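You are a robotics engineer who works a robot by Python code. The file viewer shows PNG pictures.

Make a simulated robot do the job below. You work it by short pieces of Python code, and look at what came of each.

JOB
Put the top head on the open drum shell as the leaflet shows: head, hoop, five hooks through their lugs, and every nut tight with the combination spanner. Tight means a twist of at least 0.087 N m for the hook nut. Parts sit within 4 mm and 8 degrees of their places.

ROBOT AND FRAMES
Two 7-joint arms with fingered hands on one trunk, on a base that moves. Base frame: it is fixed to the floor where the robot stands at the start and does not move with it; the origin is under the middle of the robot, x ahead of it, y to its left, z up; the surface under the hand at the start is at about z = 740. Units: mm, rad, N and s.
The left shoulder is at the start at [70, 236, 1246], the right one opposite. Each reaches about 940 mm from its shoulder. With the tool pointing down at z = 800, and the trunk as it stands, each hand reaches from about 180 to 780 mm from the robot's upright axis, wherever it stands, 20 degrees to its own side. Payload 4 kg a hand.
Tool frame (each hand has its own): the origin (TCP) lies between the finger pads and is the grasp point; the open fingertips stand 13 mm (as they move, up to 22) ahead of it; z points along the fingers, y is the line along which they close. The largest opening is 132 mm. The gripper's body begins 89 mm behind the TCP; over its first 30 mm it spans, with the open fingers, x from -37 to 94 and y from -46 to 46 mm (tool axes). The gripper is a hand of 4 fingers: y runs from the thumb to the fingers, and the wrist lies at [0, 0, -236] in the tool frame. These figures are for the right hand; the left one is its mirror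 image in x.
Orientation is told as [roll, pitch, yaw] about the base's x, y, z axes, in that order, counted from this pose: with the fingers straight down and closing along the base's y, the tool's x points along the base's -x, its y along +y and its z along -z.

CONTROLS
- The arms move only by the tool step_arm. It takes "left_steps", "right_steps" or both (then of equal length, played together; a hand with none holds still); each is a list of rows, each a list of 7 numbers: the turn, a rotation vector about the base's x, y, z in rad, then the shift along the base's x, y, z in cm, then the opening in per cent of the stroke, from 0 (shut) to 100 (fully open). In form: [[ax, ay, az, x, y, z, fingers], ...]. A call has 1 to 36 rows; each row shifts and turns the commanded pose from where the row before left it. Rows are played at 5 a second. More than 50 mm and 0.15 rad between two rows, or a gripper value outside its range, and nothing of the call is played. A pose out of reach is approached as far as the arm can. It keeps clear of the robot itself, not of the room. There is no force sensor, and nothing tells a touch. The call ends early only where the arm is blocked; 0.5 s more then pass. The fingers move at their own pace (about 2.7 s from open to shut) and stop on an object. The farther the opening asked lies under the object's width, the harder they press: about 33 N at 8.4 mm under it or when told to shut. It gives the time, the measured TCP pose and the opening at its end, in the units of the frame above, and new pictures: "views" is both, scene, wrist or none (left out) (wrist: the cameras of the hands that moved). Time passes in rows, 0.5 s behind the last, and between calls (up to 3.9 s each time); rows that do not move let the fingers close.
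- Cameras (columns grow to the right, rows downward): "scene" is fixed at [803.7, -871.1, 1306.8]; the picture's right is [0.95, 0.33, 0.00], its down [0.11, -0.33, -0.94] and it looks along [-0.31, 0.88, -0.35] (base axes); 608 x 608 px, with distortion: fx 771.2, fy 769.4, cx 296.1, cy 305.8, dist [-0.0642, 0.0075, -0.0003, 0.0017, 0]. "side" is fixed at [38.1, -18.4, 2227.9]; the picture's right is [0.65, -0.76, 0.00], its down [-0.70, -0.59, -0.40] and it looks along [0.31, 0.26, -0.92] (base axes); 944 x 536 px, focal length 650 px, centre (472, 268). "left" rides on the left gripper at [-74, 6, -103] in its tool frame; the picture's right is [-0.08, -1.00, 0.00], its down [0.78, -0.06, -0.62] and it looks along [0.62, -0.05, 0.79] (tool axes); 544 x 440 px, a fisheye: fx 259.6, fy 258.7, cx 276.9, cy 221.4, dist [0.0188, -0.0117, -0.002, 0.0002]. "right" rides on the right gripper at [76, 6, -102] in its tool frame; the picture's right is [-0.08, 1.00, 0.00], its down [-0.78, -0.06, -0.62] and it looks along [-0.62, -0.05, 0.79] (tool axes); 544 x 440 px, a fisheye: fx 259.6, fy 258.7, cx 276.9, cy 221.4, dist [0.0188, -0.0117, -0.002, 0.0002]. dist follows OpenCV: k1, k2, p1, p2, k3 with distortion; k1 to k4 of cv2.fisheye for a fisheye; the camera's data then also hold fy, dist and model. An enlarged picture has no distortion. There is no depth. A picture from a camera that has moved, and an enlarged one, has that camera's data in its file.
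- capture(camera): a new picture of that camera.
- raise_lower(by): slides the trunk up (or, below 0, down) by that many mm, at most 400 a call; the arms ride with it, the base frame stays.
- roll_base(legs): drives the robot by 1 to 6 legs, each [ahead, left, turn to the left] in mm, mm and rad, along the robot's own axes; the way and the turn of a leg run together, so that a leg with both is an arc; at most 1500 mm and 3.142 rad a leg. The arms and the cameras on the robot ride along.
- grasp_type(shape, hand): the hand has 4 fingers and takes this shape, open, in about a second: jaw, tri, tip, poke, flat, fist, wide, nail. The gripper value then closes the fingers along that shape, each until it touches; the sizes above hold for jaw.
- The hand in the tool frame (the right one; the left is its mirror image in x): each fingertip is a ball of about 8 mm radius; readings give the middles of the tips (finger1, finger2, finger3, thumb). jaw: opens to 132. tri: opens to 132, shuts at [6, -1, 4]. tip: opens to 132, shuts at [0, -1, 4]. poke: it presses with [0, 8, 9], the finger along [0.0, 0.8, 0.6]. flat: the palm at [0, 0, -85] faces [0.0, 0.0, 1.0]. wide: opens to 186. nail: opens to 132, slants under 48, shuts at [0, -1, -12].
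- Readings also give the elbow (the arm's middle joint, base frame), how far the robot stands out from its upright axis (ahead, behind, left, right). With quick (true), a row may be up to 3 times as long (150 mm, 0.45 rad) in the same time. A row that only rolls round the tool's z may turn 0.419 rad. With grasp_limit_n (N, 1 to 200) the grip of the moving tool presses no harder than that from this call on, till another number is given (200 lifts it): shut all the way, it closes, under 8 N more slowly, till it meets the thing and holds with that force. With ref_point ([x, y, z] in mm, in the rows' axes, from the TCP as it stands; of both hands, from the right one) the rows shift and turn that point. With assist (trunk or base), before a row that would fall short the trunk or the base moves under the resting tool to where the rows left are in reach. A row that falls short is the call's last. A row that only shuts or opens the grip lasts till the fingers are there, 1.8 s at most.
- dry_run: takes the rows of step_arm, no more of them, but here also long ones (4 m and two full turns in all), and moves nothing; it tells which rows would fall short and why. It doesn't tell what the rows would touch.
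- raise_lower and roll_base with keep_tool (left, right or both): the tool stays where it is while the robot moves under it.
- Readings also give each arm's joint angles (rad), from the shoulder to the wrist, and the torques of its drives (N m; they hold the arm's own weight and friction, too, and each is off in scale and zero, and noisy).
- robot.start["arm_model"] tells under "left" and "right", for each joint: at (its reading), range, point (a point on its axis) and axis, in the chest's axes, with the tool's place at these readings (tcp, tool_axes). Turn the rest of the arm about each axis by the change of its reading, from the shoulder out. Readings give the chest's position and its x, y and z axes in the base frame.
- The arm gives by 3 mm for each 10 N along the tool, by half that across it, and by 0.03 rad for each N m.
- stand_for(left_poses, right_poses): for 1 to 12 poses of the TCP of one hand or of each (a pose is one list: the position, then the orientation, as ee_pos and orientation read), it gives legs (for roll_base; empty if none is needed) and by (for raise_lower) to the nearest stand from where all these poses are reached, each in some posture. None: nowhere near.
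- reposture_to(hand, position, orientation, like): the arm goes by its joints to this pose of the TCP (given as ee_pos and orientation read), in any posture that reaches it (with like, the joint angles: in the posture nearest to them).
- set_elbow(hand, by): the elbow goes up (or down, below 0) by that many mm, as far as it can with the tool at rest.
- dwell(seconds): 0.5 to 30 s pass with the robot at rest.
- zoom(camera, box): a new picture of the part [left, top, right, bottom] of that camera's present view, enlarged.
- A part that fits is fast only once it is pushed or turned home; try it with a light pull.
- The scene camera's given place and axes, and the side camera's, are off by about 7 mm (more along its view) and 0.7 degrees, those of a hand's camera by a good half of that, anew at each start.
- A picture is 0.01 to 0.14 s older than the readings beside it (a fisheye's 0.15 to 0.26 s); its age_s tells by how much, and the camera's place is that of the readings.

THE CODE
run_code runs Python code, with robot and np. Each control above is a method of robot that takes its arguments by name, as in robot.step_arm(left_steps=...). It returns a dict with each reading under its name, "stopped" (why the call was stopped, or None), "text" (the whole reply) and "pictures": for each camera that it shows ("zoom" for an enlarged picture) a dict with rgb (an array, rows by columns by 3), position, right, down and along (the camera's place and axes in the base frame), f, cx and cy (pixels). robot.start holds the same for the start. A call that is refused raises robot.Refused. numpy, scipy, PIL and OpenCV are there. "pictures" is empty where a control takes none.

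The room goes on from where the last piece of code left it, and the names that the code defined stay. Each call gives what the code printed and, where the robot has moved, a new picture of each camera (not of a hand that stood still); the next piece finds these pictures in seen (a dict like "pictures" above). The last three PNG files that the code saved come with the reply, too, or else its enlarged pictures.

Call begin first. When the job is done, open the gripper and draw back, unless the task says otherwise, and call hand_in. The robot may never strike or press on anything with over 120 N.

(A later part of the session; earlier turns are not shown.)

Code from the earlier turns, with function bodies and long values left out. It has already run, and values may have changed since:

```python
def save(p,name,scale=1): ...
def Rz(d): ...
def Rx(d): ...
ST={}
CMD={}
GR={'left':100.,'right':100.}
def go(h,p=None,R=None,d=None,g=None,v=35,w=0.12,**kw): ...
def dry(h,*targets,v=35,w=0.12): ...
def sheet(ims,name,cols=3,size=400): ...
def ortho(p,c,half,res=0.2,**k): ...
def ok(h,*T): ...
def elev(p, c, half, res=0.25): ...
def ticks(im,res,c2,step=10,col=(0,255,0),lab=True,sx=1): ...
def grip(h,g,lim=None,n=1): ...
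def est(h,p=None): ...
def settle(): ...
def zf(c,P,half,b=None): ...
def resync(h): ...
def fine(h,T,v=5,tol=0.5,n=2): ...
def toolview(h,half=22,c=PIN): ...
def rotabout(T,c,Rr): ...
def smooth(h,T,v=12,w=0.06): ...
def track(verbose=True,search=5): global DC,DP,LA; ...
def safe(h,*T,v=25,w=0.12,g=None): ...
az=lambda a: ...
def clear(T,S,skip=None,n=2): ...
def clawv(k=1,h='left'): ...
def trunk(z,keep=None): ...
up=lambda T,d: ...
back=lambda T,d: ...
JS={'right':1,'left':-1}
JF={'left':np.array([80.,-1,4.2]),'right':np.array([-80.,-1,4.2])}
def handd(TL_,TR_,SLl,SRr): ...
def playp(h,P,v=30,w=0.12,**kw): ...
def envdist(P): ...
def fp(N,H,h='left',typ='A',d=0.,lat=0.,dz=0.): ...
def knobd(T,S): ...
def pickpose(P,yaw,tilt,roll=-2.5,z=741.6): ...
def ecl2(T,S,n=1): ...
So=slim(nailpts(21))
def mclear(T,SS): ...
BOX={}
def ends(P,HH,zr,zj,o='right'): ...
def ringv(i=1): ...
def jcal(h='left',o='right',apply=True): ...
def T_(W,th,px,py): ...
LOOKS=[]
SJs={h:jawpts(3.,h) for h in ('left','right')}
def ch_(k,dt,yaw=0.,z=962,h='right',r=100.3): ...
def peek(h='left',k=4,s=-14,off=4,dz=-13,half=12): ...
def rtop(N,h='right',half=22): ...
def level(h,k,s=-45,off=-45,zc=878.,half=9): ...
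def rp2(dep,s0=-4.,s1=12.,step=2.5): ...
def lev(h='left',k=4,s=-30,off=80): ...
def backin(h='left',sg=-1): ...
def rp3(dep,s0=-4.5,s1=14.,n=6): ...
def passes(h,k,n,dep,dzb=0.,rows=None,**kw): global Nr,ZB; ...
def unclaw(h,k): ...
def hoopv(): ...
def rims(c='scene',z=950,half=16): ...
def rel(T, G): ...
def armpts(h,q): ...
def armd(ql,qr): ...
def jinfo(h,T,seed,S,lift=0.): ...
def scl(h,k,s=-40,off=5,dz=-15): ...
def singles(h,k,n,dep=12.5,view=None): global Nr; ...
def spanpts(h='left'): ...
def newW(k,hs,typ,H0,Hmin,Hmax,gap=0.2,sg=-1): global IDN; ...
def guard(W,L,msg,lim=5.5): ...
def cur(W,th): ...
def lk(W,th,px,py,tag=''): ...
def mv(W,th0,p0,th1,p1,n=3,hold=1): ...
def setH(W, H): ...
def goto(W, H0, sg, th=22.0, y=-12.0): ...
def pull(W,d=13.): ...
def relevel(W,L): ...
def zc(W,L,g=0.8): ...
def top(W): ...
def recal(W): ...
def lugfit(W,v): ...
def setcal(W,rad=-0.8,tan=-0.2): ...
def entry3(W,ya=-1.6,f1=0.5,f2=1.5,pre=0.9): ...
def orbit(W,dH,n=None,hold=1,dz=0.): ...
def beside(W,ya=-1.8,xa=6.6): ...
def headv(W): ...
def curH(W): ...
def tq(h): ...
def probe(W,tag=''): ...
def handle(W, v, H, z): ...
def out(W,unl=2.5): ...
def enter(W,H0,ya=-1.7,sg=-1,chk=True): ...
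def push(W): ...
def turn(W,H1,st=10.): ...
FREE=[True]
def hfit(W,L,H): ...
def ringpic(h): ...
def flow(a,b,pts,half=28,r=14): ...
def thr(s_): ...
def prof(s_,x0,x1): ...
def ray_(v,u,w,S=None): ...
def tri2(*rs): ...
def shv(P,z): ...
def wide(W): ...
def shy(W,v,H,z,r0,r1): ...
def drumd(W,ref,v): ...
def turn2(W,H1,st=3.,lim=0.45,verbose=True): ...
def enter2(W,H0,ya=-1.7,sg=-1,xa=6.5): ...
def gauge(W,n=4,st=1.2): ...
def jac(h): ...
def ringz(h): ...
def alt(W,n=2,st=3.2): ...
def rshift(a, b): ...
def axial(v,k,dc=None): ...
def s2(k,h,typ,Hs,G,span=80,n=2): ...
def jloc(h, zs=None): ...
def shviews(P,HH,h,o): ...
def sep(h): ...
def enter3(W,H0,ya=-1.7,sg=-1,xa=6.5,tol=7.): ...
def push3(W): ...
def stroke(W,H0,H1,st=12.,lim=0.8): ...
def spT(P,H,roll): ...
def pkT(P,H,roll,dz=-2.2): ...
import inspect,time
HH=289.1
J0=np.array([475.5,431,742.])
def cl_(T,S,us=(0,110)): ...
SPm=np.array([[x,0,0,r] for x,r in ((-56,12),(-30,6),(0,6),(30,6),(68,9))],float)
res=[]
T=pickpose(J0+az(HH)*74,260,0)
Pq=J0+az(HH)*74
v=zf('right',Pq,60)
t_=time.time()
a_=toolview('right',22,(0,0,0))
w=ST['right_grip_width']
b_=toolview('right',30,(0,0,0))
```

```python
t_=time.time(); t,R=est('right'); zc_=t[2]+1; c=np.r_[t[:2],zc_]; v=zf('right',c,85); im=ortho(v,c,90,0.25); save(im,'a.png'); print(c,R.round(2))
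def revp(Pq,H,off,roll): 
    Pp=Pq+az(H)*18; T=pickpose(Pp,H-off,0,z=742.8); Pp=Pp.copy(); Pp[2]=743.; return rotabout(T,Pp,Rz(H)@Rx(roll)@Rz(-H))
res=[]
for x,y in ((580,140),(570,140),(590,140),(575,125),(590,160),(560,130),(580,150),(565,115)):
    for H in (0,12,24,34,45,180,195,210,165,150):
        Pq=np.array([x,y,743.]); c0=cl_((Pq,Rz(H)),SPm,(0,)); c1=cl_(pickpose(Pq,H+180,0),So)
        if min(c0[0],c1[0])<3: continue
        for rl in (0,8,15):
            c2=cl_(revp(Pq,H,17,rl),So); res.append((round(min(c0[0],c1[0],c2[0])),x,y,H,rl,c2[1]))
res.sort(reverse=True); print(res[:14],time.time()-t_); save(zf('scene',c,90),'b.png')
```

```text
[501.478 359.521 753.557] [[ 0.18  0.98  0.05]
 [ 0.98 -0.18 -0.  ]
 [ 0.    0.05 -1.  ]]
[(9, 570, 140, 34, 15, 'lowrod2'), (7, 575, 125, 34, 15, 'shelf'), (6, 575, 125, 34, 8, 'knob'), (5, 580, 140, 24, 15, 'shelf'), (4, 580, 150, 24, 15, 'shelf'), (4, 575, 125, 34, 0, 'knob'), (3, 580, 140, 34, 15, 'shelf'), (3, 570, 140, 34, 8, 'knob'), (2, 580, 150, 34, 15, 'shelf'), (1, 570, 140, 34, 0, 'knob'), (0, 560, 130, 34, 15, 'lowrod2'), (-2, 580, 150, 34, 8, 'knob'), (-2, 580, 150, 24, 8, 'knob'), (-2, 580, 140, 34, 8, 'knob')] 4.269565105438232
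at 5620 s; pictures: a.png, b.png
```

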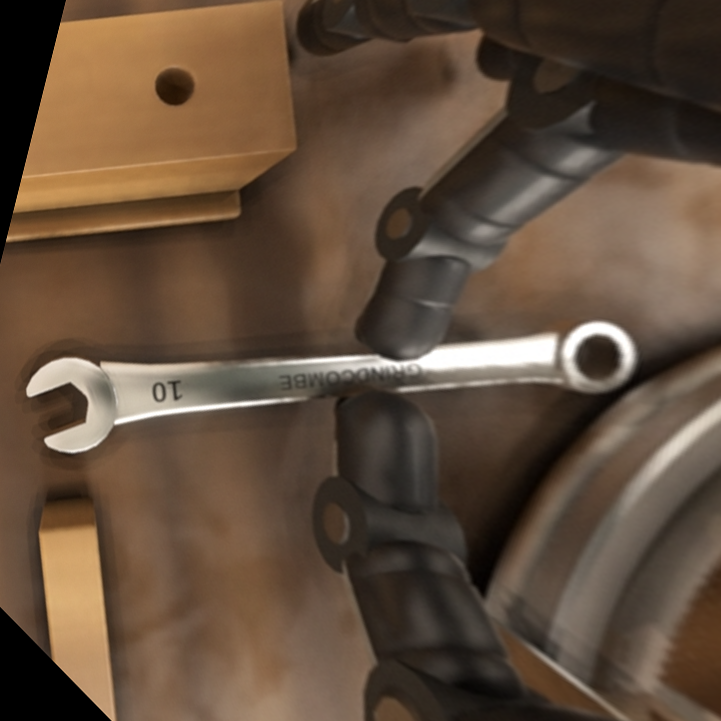

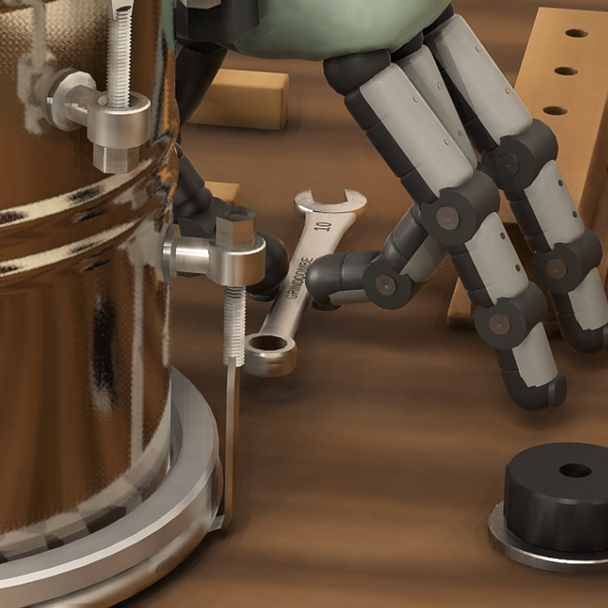

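```python
t_=time.time(); Pq=np.array([573,133,743.]); H=34.; A=revp(Pq,H,15.5,10); B=pickpose(Pq,H+180,0); print(cl_(A,So,(0,40,80,120,180)),cl_(B,So,(0,40,80,120,180)))
T0=CMD['right']; path=[up(T0,120),up(T0,245)]+[pickpose(T0[0]*(1-s)+A[0]*s+np.array([25,0,0])*np.sin(np.pi*s),260+(18.5-260)*s,0,z=1010) for s in np.linspace(0,1,7)[1:]]+[up(A,240),up(A,12)]
print([cl_(Q,So,(0,)) for Q in path]); print(dry('right',*path[:5])[:200]); print(dry('right',*path[:8],up(A,240),A)[:300]); print(time.time()-t_)
```

```text
(4.8, 'low2', 59) (14.3, 'board', 19)
[(13.6, 'hook3', 85), (63.3, 'hoop', 0), (62.7, 'hook3', 0), (53.4, 'hoop', 44), (49.7, 'hoop', 44), (49.7, 'hoop', 44), (49.7, 'hoop', 59), (53.7, 'hoop', 59), (46.3, 'hoop', 59), (7.8, 'lowrod2', 59)]
every row is in reach
right fingertips at the last pose, as now bent (base frame): [[533.0, 173.0, 1008.0], [562.0, 243.0, 1017.0], [497.0, 202.0, 1008.0], [578.0, 261.0, 1018.0]]
every row is in reach
right fingertips at the last pose, as now bent (base frame): [[541.0, 212.0, 755.0], [586.0, 151.0, 752.0], [584.0, 228.0, 754.0], [593.0, 128.0, 749.0]]
0.6320960521697998
at 5620 s; pictures: scene, side
```

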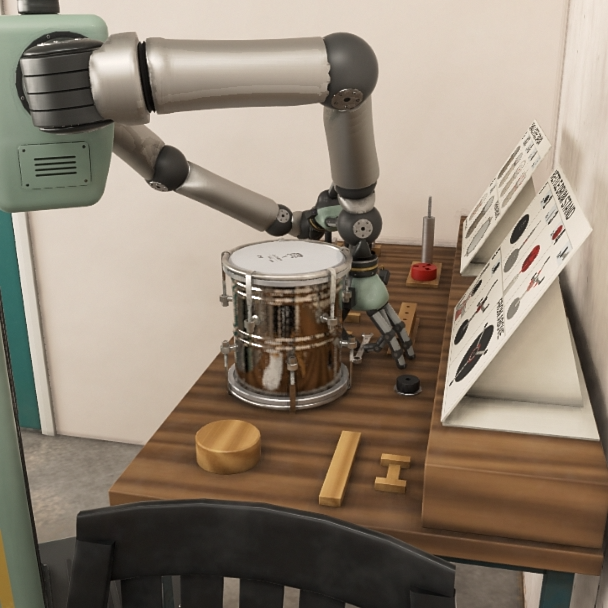

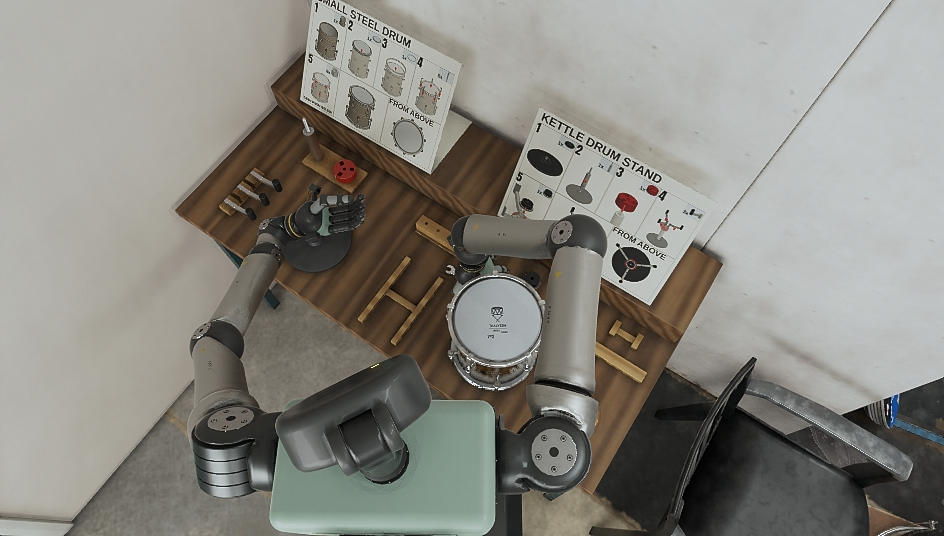

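```python
t_=time.time(); playp('right',path[:8],v=35,w=0.145); w=ST['right_grip_width']; print(w); assert w>1.5
playp('right',[up(A,240),up(A,30)],v=35,w=0.12); smooth('right',up(A,1.5),v=10); grip('right',14); 
playp('right',[up(A,30),up(A,245)]+[pickpose(Pq,y,0,z=990) for y in (70,140,214)]+[up(B,70)],v=48,w=0.148); resync('right')
c=np.r_[Pq[:2],745.]; v=zf('right',c,85); save(ortho(v,c,90,0.25),'a.png'); print(time.time()-t_)
```

```text
5.6
31.925943851470947
at 5642 s; pictures: scene, right, side, a.png
```

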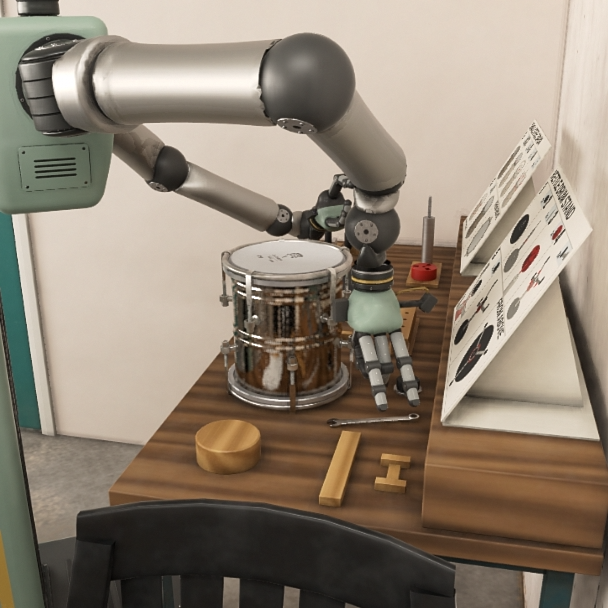

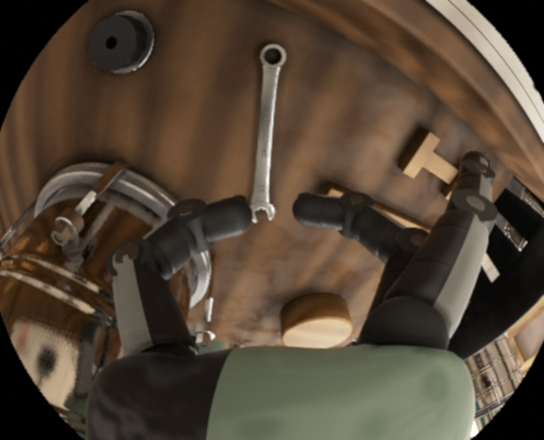

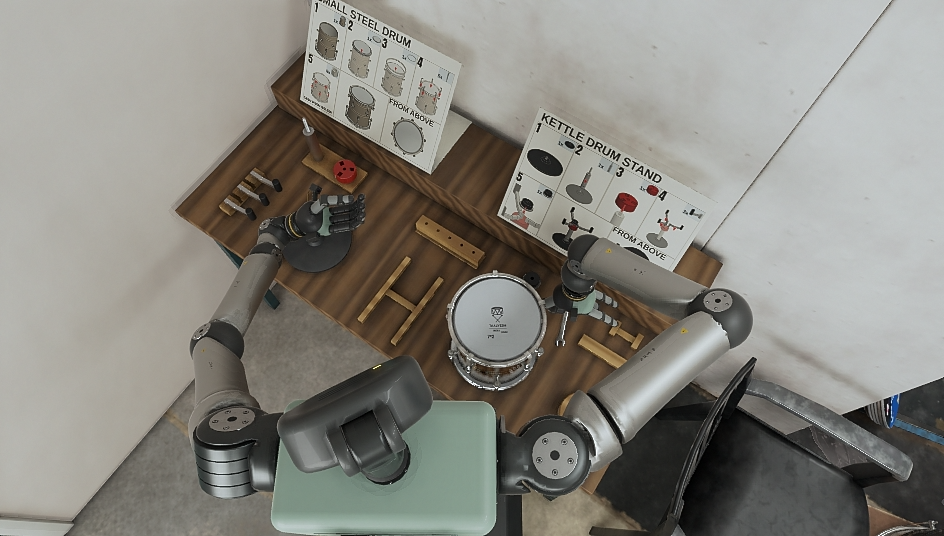

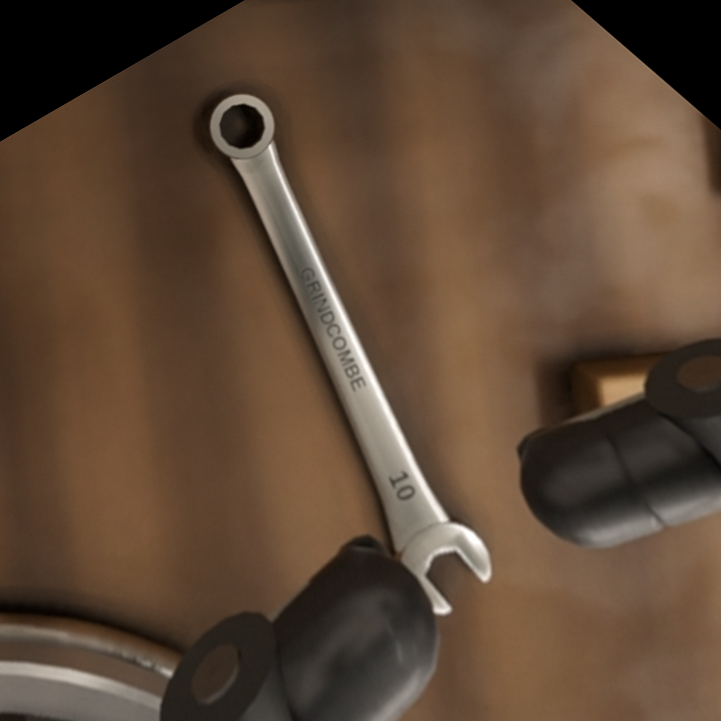

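```python
t_=time.time(); B=pickpose([570,135.7],204.5,0); print(cl_(B,So))
smooth('right',up(B,8),v=22); print(fine('right',B,v=4,n=1)); a_=toolview('right',22,(0,0,0))
grip('right',0,5,n=3); settle(); go('right',d=[0,0,16],v=7); settle(); w=ST['right_grip_width']; print(w); assert 1.5<w<6
JS['left']=JS['right']=-1; P=np.array([455,445,975.]); HH=50.; TRh=pickpose(P,HH+180,0,z=P[2]-2.4)
TL0=back(fp(P-az(HH)*56,HH),70); print(ok('left',TL0),ok('right',up(B,280),up(TRh,50),TRh)); 
playp('right',[up(B,280),up(TRh,50),up(TRh,8)],v=35,w=0.12); smooth('right',TRh,v=6); GR['left']=14.; playp('left',[TL0],v=35,w=0.12); resync('right'); resync('left')
RG,Jm,HH2,ims=ends(P,HH,P[2],P[2]); vl=zf('left',RG,25); vj=zf('left',Jm,25)
sheet(ims+[ticks(elev(vl,RG,15,0.05),0.05,RG[2],1),ticks(elev(vj,Jm,15,0.05),0.05,Jm[2],1)],'a.png',2,520); print(time.time()-t_,vl['position'],ST['right_grip_width'])
```

```text
(-0.9, 'board', 43)
[ 0.504 -0.931  0.532]
2.7
True True
ring [498.55  497.891 975.   ] 2.88 jaw [421.963 404.416 975.   ] {'lat': 1.68, 'dep': 3.36, 'ang': 3.0, 's': 2.73} len 120.8 H 50.7
41.427191734313965 [417.362 669.87  990.798] 2.7
at 5658 s; pictures: scene, right, left, side, a.png
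```

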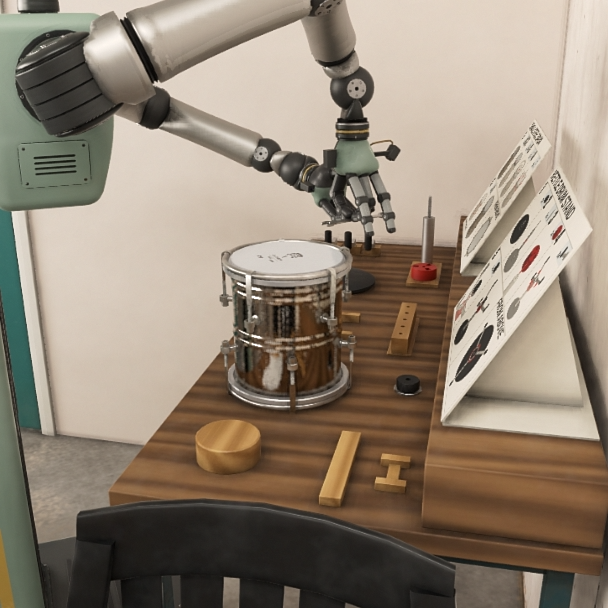

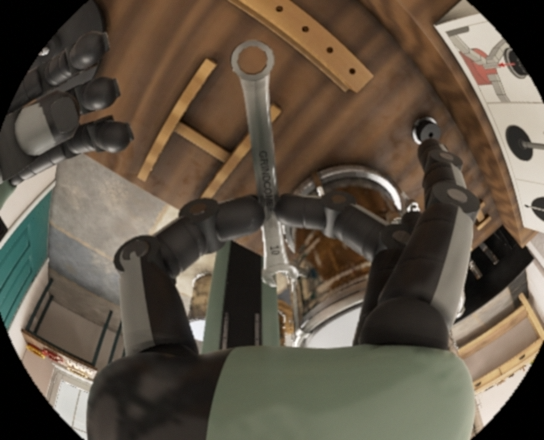

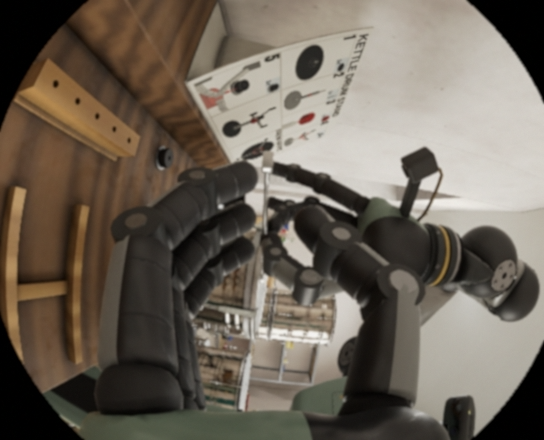

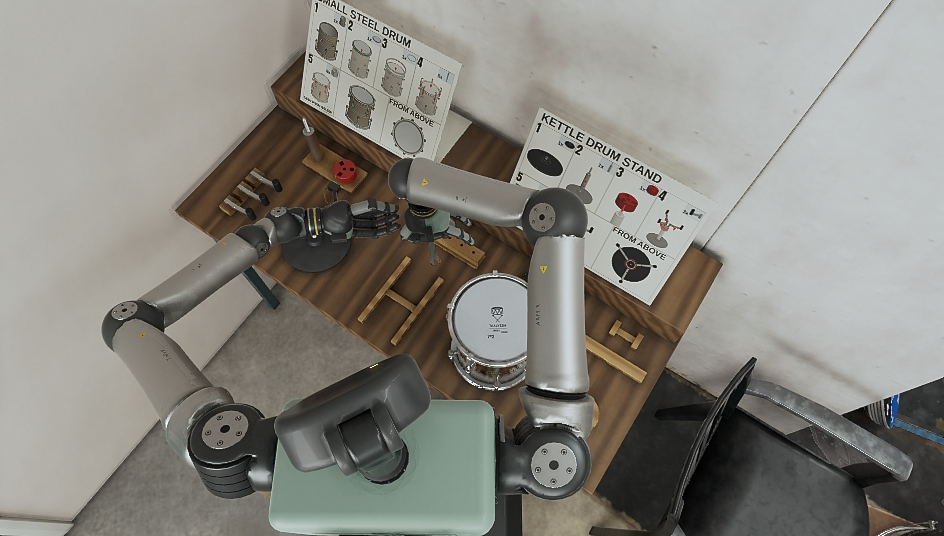

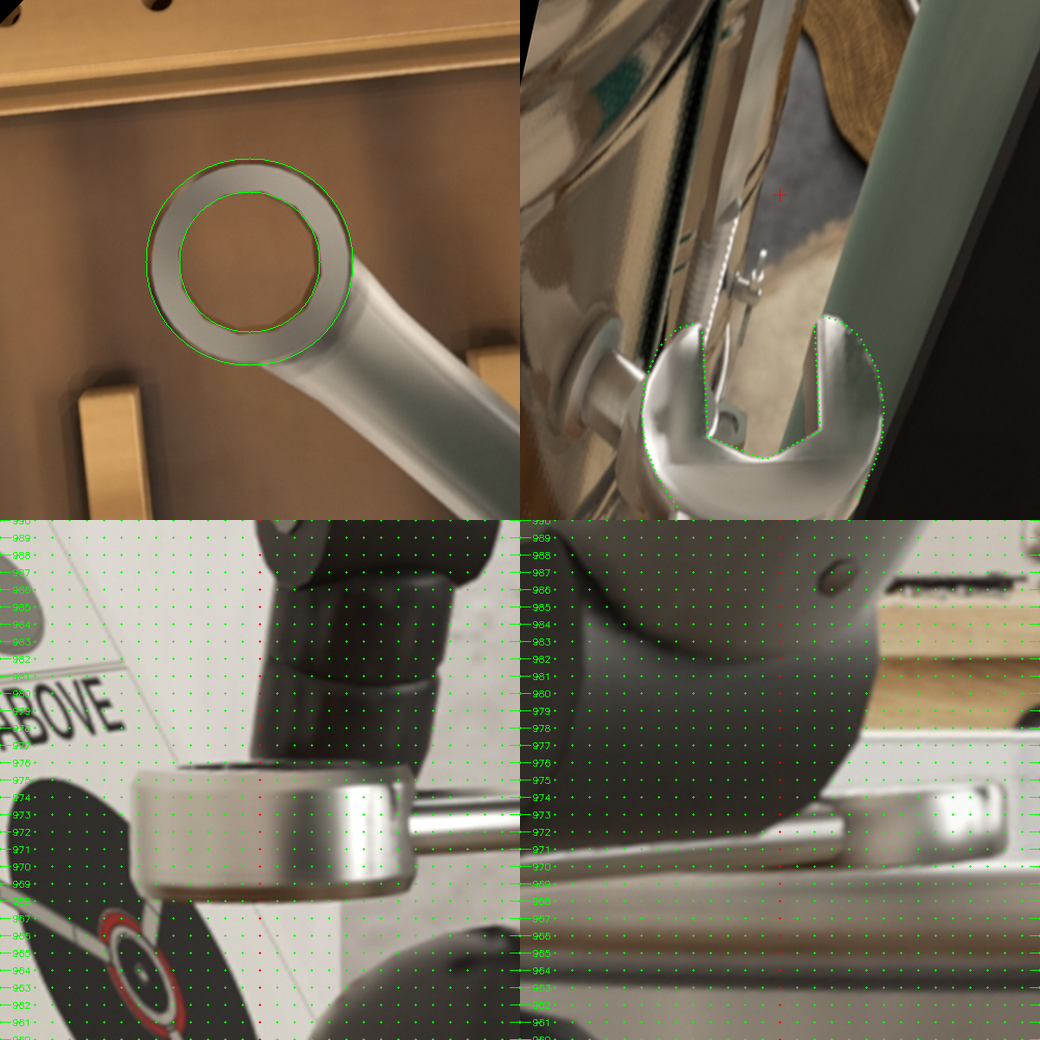

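```python
t_=time.time(); RG,Jm,HH,ims=ends(P,HH2,972.1,972.2); TLh=fp(RG-124*az(HH)-0.8*az(HH),HH)
smooth('left',back(TLh,12),v=22); print(fine('left',TLh,v=5,n=1)); grip('left',9); sheet(ringv(),'a.png',2,700); print(time.time()-t_)
```

```text
ring [498.176 497.759 972.1  ] 2.9 jaw [419.749 402.013 972.2  ] {'lat': 0.08, 'dep': 0.4, 'ang': -0.5, 's': 2.71} len 123.8 H 50.7
[0.741 0.359 0.027]
tip-RG 1.3 0.4 -12.6
tip-RG 0.2 -2.3 17.2
24.311779022216797
at 5663 s; pictures: scene, left, side, a.png
```

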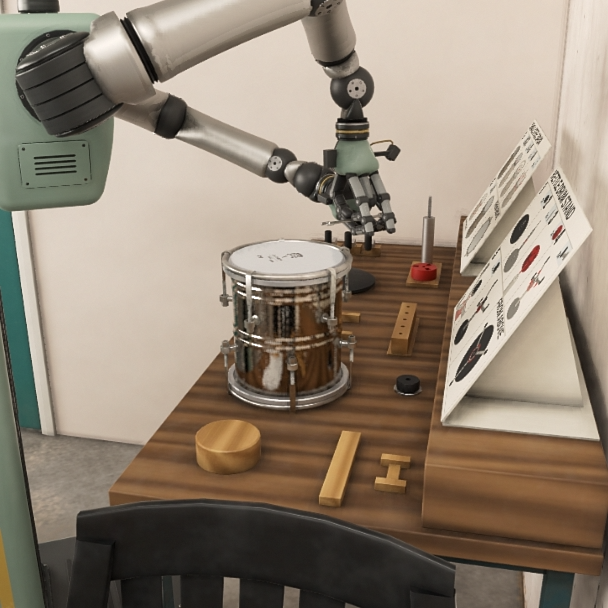

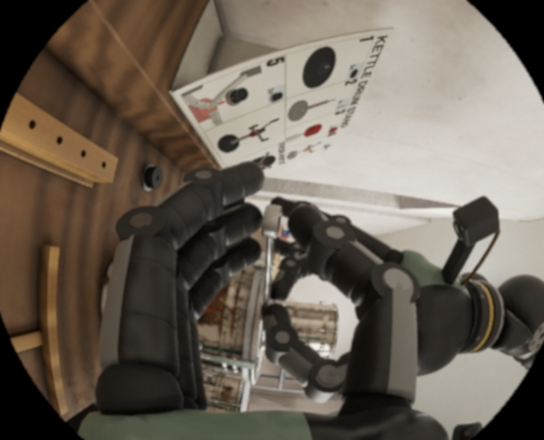

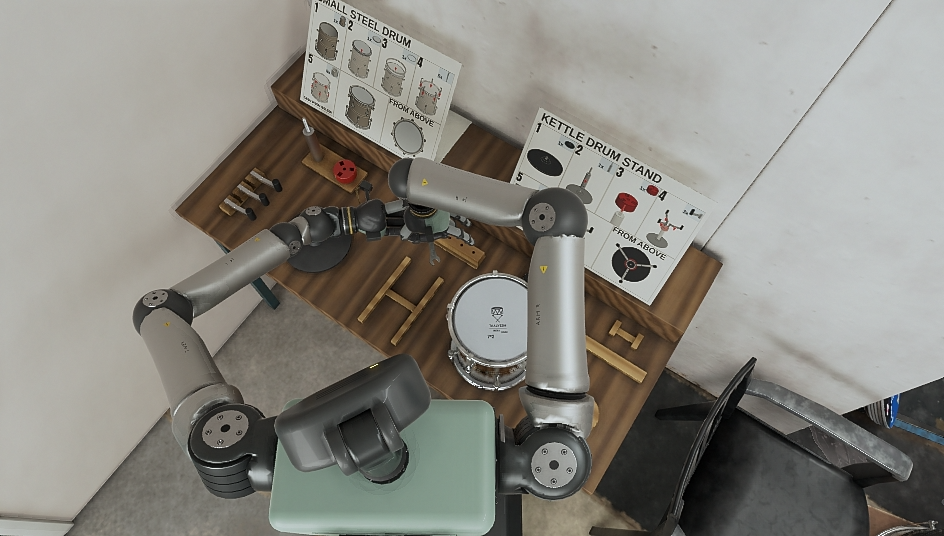

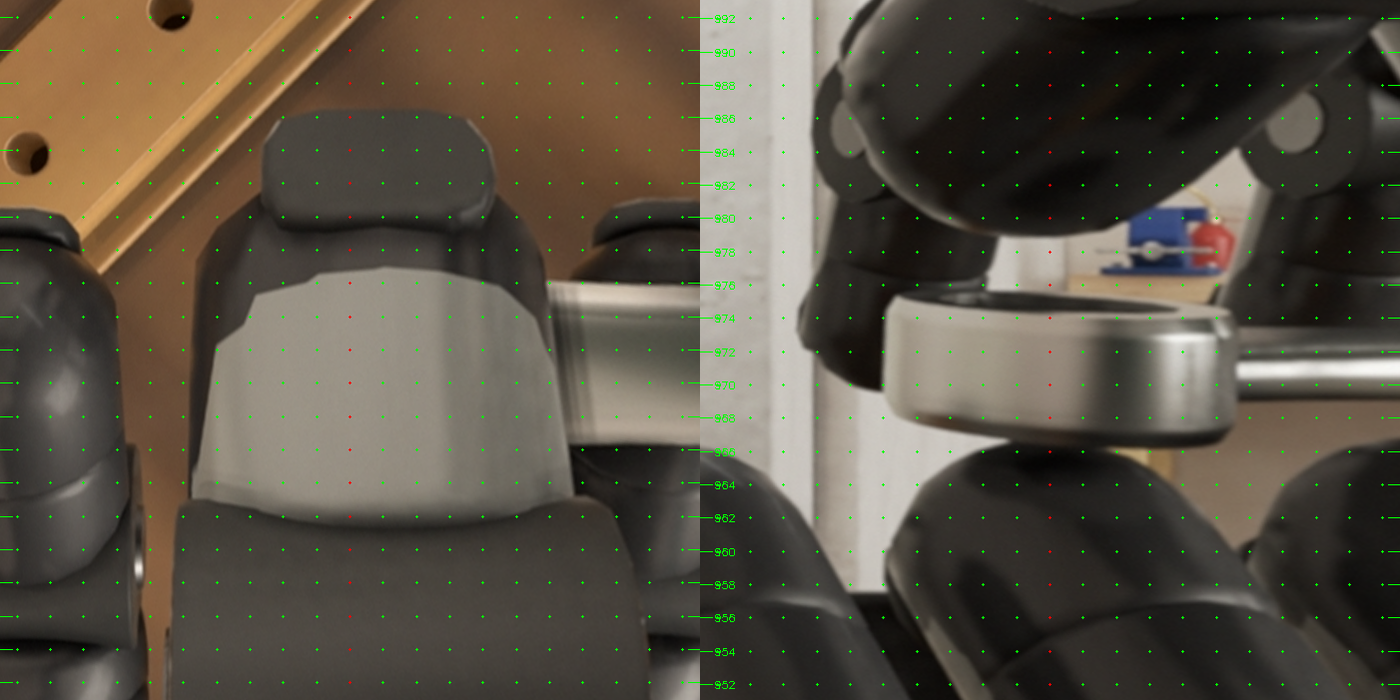

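```python
t_=time.time(); go('left',d=az(HH+90)*2.4-az(HH)*0.6+[0,0,-1.3],v=3); settle(); im0=ringv()
grip('left',0,5,n=3); settle(); print('sep',sep('left')); assert 15<sep('left')<20
grip('right',6.5); grip('right',14); smooth('right',up(CMD['right'],38),v=14); FREE[0]=2; resync('left'); ims=jcal(); W=newW(4,'left','A',29,5,105,0.35)
sheet(im0+ims+[headv(W)],'a.png',3,480); print(sep('left'),time.time()-t_)
```

```text
tip-RG -0.2 3.4 -14.0
tip-RG -1.2 0.7 15.8
sep 18.6
J [124.311  -7.347  10.239] {'s': 8.11, 'mg': 0.78, 'sc': [0.8, 3.8, 3.3], 'y55': -3.56, 'sl': 0.0, 'sl2': 0.0, 'th': 3.7, 'yj': -6.1, 'P': [417.75, 401.52, 976.21]} {'lat': 5.76, 'dep': -1.84, 'ang': 0.0, 's': 2.31} cam above jaws 1.4
elev -0.2
17.8 20.61438274383545
at 5671 s; pictures: scene, right, left, side, a.png
```

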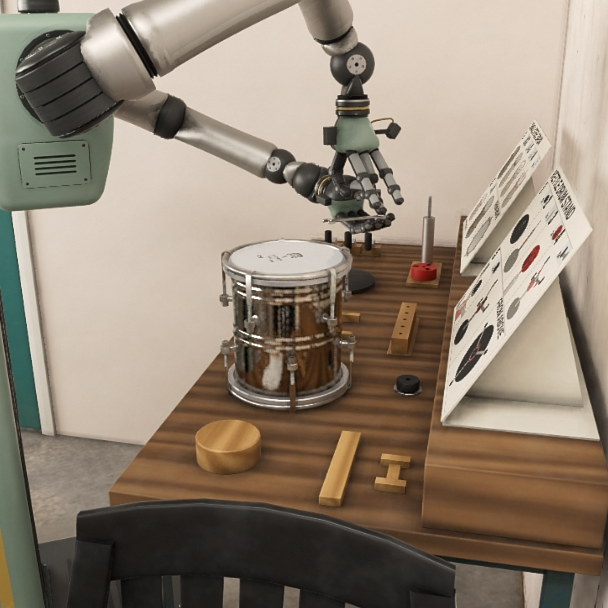

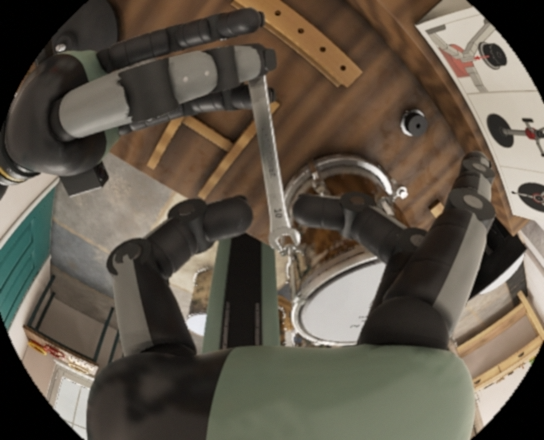

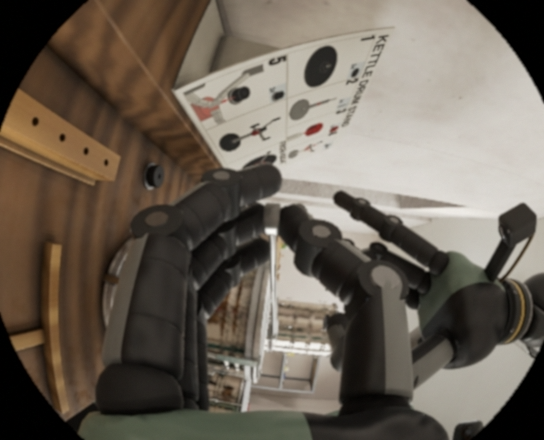

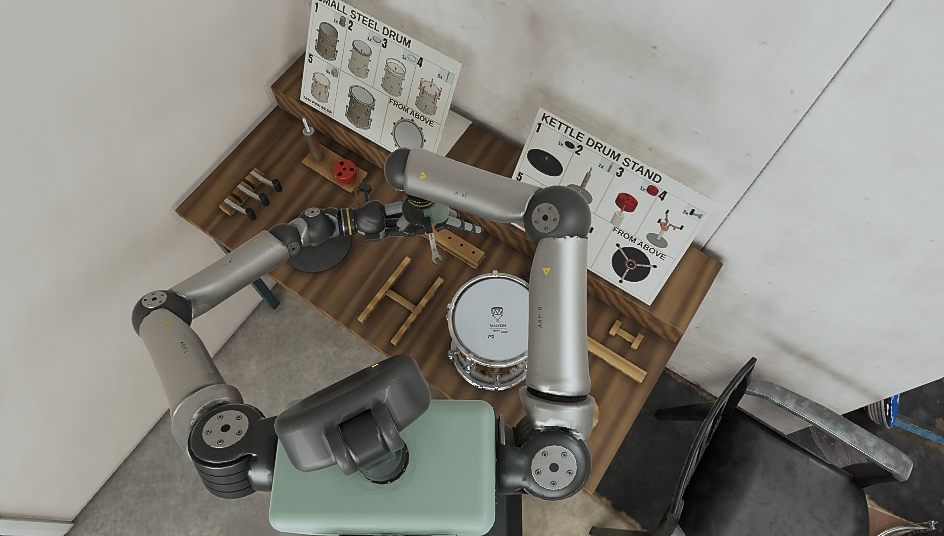

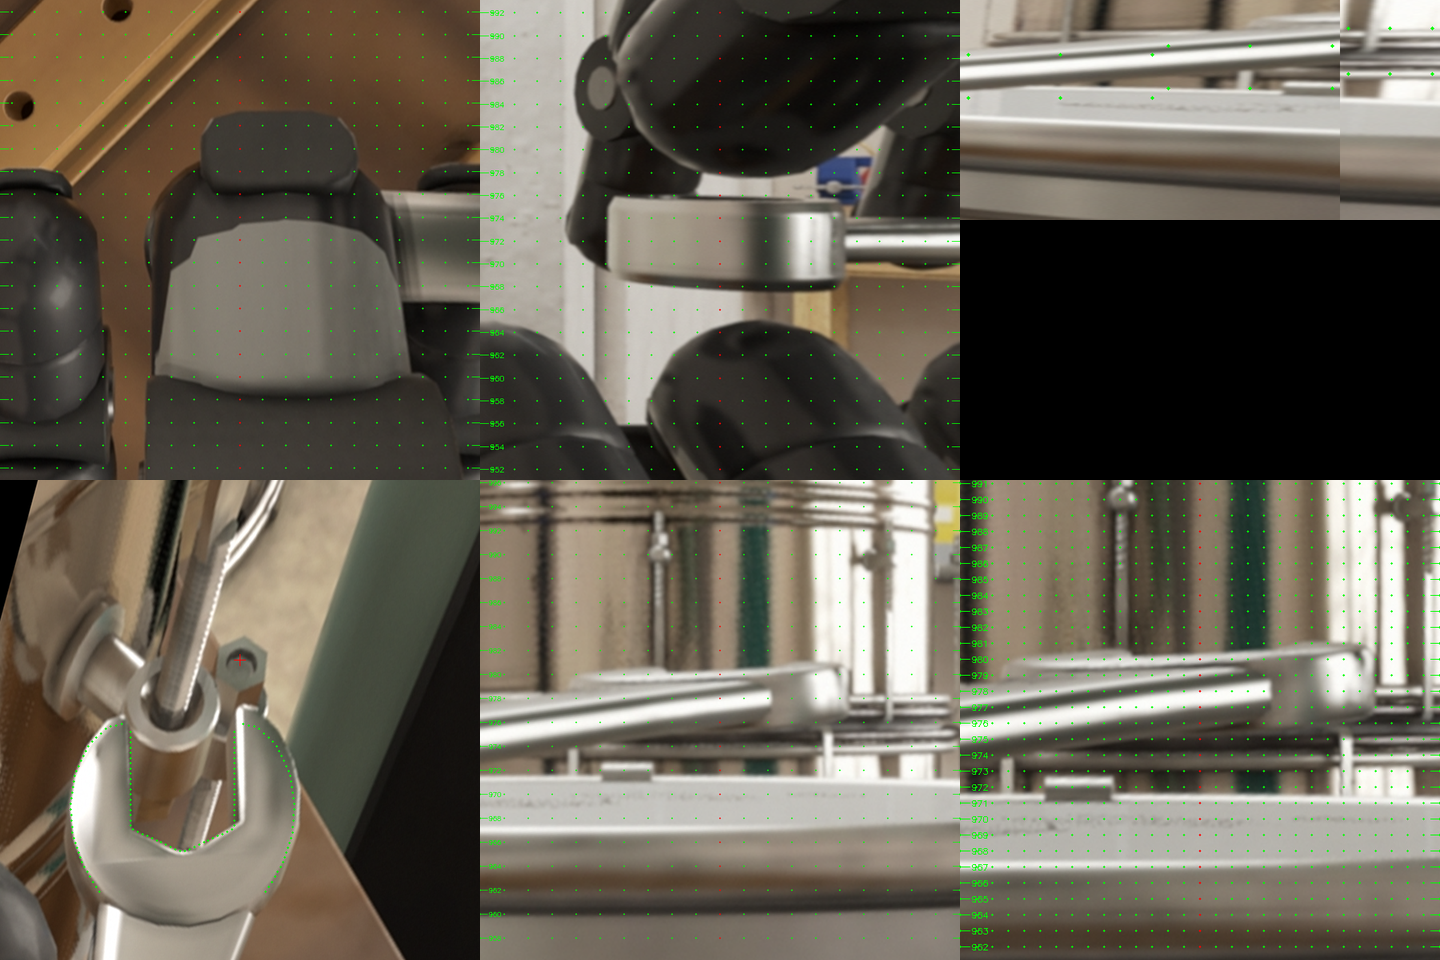

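```python
t_=time.time(); JF['left'][1]=-9.3; track(); k=4; W=newW(4,'left','A',29,2,105,0.35); W['zb']=0; W['low']=0; W['ang0']=-0.5
Tl=fp(W['N']+az(75)*42+[0,0,0],51); Tc=ch_(4,0,-3,z=974,h='right'); Tm=fp(W['N']+az(80)*70+[0,0,25],51)
print(ok('left',Tm,Tl),[mclear(T,[SJs['left']]) for T in (Tm,Tl)],ok('right',up(Tc,60),Tc),handd(Tl,Tc,SJs['left'],So))
playp('left',[Tm],v=20,w=0.06); smooth('left',Tl,v=14); playp('right',[up(CMD['right'],25),up(Tc,60),up(Tc,10)],v=35,w=0.14); smooth('right',Tc,v=6); resync('right'); resync('left')
ims=jcal(); ims.append(headv(W)); ims.append(setcal(W)); ims.append(clawv(4,'right')); sheet(ims,'a.png',3,480); print(sep('left'),time.time()-t_)
```

```text
drum [408.658 221.507  -1.797] change [ 0.025 -0.013  0.01 ] res 0.06 [0.85, 0.8, -0.15]
True [(98.1, 'H', 25), (73.1, 'H', 25)] True 110.91833420956277
J [122.705  -9.505  11.206] {'s': 11.26, 'mg': 6.52, 'sc': [4.2, 3.6, 3.3], 'y55': -5.34, 'sl': 0.0, 'sl2': 0.0, 'th': 3.7, 'yj': -8.9, 'P': [377.05, 358.9, 875.51]} {'lat': 1.36, 'dep': 0.88, 'ang': 0.0, 's': 3.08} cam above jaws 11.2
elev 2.2
lug [-0.96  1.2   0.  ] 2.16 cal [-0.46  0.55  0.  ]
17.8 22.365784406661987
at 5678 s; pictures: scene, right, left, side, a.png
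```

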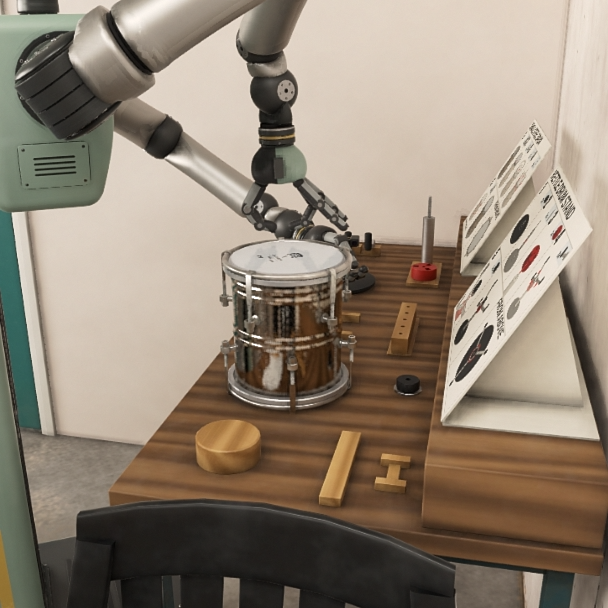

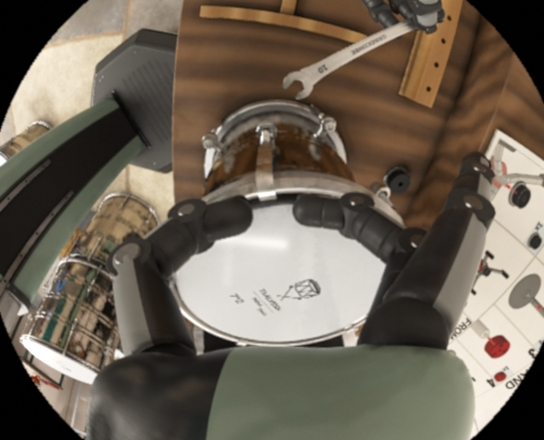

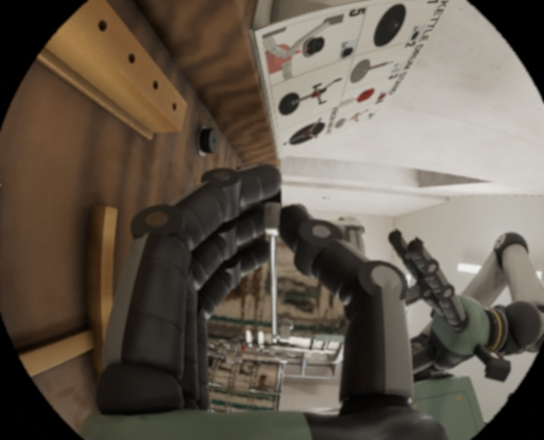

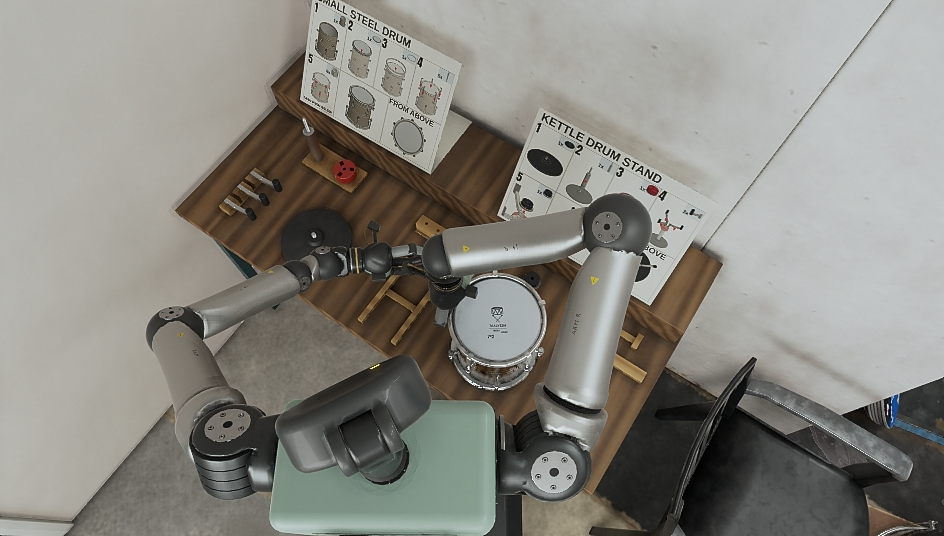

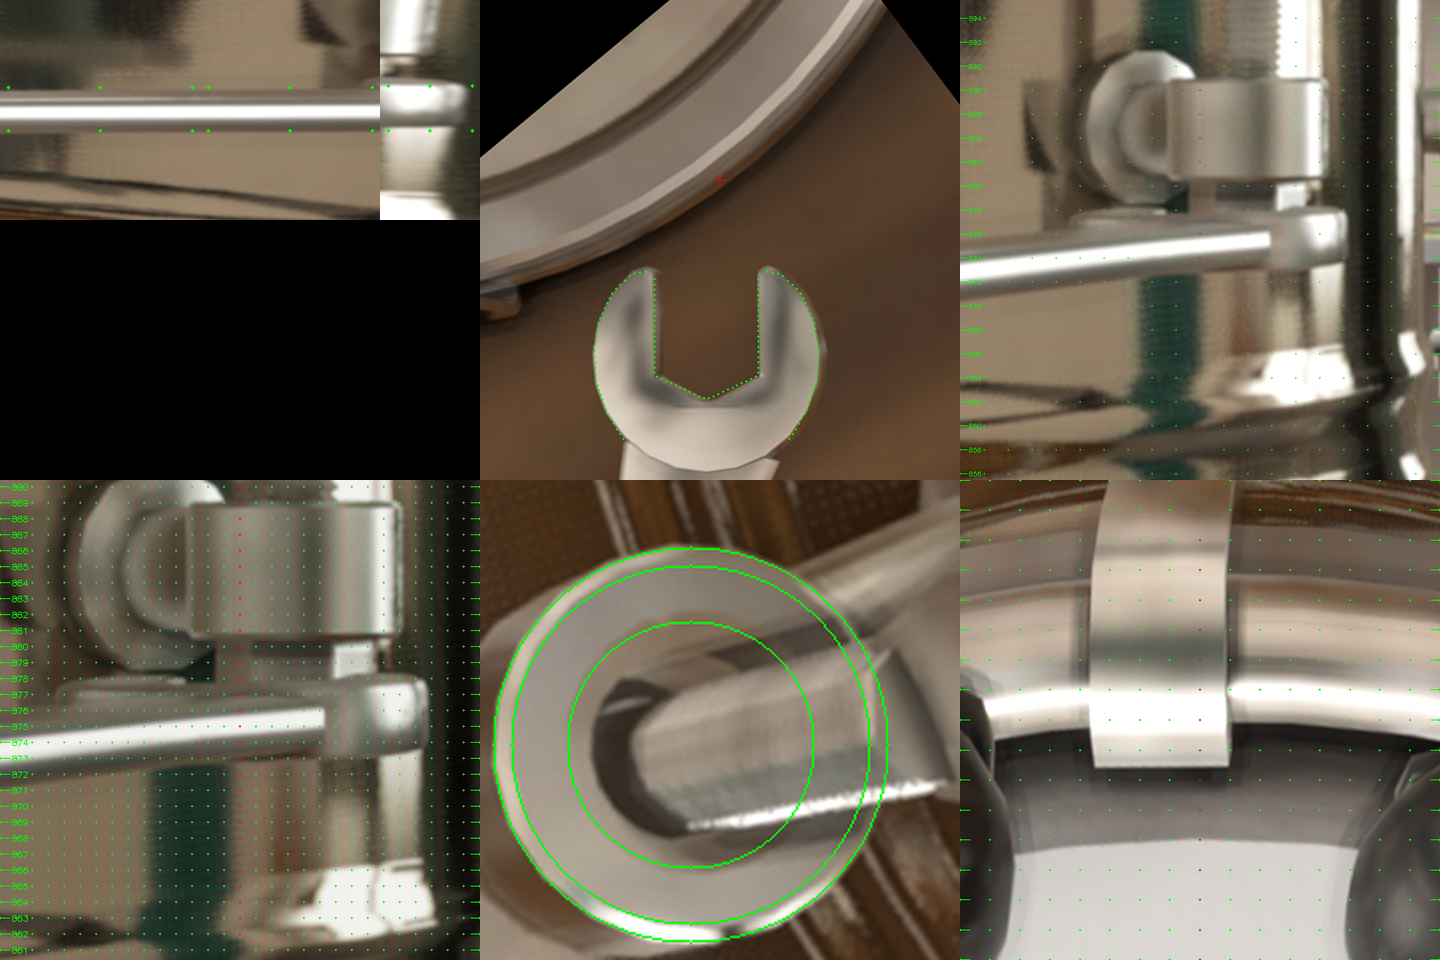

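```python
t_=time.time(); W['H0']=29.; W['sg']=-1
Ts=[T_(W,22,7,-12),T_(W,22,6.5,-1.7),fp(W['N'],29),fp(W['N'],60),fp(W['N'],100)]; print([mclear(T,[SJs['left']]) for T in Ts]); good=ok('left',*Ts) and min(mclear(T,[SJs['left']])[0] for T in Ts)>4
def lastims(n=6): sheet([i for p in LOOKS[-n:] for i in p],'a.png',4,350)
if good:
    W['H1']=100.; r=stroke(W,29.,100.,st=14); lastims()
print(time.time()-t_)
```

```text
[(35.3, 'lug3', 31), (27.7, 'lug3', 15), (43.2, 'low3', 17), (72.9, 'low3', 31), (73.1, 'H', 25)]
left hand would fall short: row 1 (row 1: the arm is stretched; short by 9.0 mm and 0.052 rad; another posture of the arm reaches the last pose; with assist the robot looks for a place from which the rows are in reach)
left fingertips at the last pose, as now bent (base frame): [[342.0, 464.0, 872.0], [345.0, 441.0, 867.0], [347.0, 418.0, 867.0], [346.0, 440.0, 885.0]]
0.2797548770904541
at 5678 s; pictures: scene, side
```

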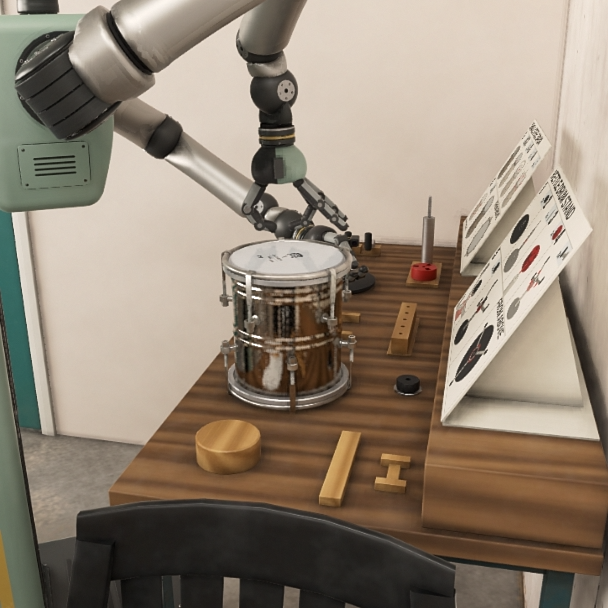

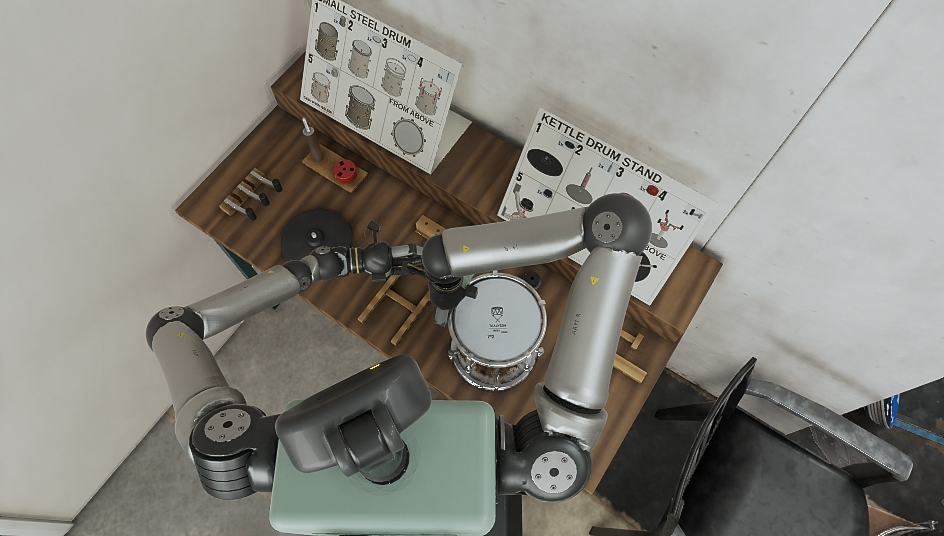

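```python
t_=time.time(); trunk(1190,'both'); settle(); good=ok('left',*Ts); print(ok('left',*Ts[2:],fp(W['N'],110),fp(W['N'],120)))
fine('right',Tc,v=4,n=1); BOX.clear(); setcal(W)
if good:
    W['H1']=100.; r=stroke(W,29.,104.,st=15); lastims()
print(time.time()-t_)
```

```text
trunk None [7.9, 111.1, 1191.8]
left hand would fall short: row 5 (row 5: joint 5, 7 at its end (1 is at the shoulder); short by 21.0 mm and 0.157 rad; another posture of the arm reaches the last pose; with assist the robot looks for a place from which the rows are in reach)
left fingertips at the last pose, as now bent (base frame): [[293.0, 446.0, 872.0], [303.0, 426.0, 867.0], [314.0, 405.0, 867.0], [305.0, 425.0, 885.0]]
False
lug [-0.4   1.36  0.  ] 2.17 cal [0.1  0.71 0.  ]
off cmd [  7. -12.] tip 7.7 -13.7 e 0.5 -2.2 u 0.3 0.1 z 872.8(11.3) a 0.0 s 2.2 ph 43(1.8,1.4)
dy 1.1 dz -1.0 [124.   -8.4  11.2] sep 17.8
beside cmd [ 6.4 -2.9] tip 7.5 -3.1 e 0.7 1.1 u 0.1 0.2 z 875.8(11.6) a 0.0 s 2.4 ph 41(3.5,1.4)
beside cmd [ 5.6 -1.5] tip 6.8 -2.0 e -0.0 -0.7 u 0.1 0.2 z 875.4(12.0) a -0.5 s 2.1 ph 51(0.6,1.0)
dH -2.6 1
sq cmd [ 3.2 -1.2] tip 4.1 -2.3 e -1.8 -1.0 u 0.1 0.2 z 876.6(10.7) a 0.0 s 1.9 ph 38(2.6,0.8)
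in cmd [3.8 0.8] tip 5.1 -0.6 e -0.7 -0.2 u -0.0 0.2 z 874.6(10.0) a 0.0 s 1.8 ph 14(1.4,0.0)
in cmd [3.9 2.8] tip 5.1 2.0 e -0.6 0.8 u 0.0 0.2 z 874.5(12.2) a 0.0 s 1.5 ph 1(1.8,0.8)
in cmd [3.9 5.6] tip 5.1 4.5 e -0.7 0.5 u -0.1 0.1 z 874.8(11.3) a -0.5 s 1.5 ph 14(2.1,0.0)
H 39.3 lag 3.9 drum [[0.3, -0.7], [0.4, -0.7], [0.1, -0.7]] 
== ok moved turned 11 sep 16.5 55 s
67.21761322021484
at 5697 s; pictures: scene, left, side, a.png
```

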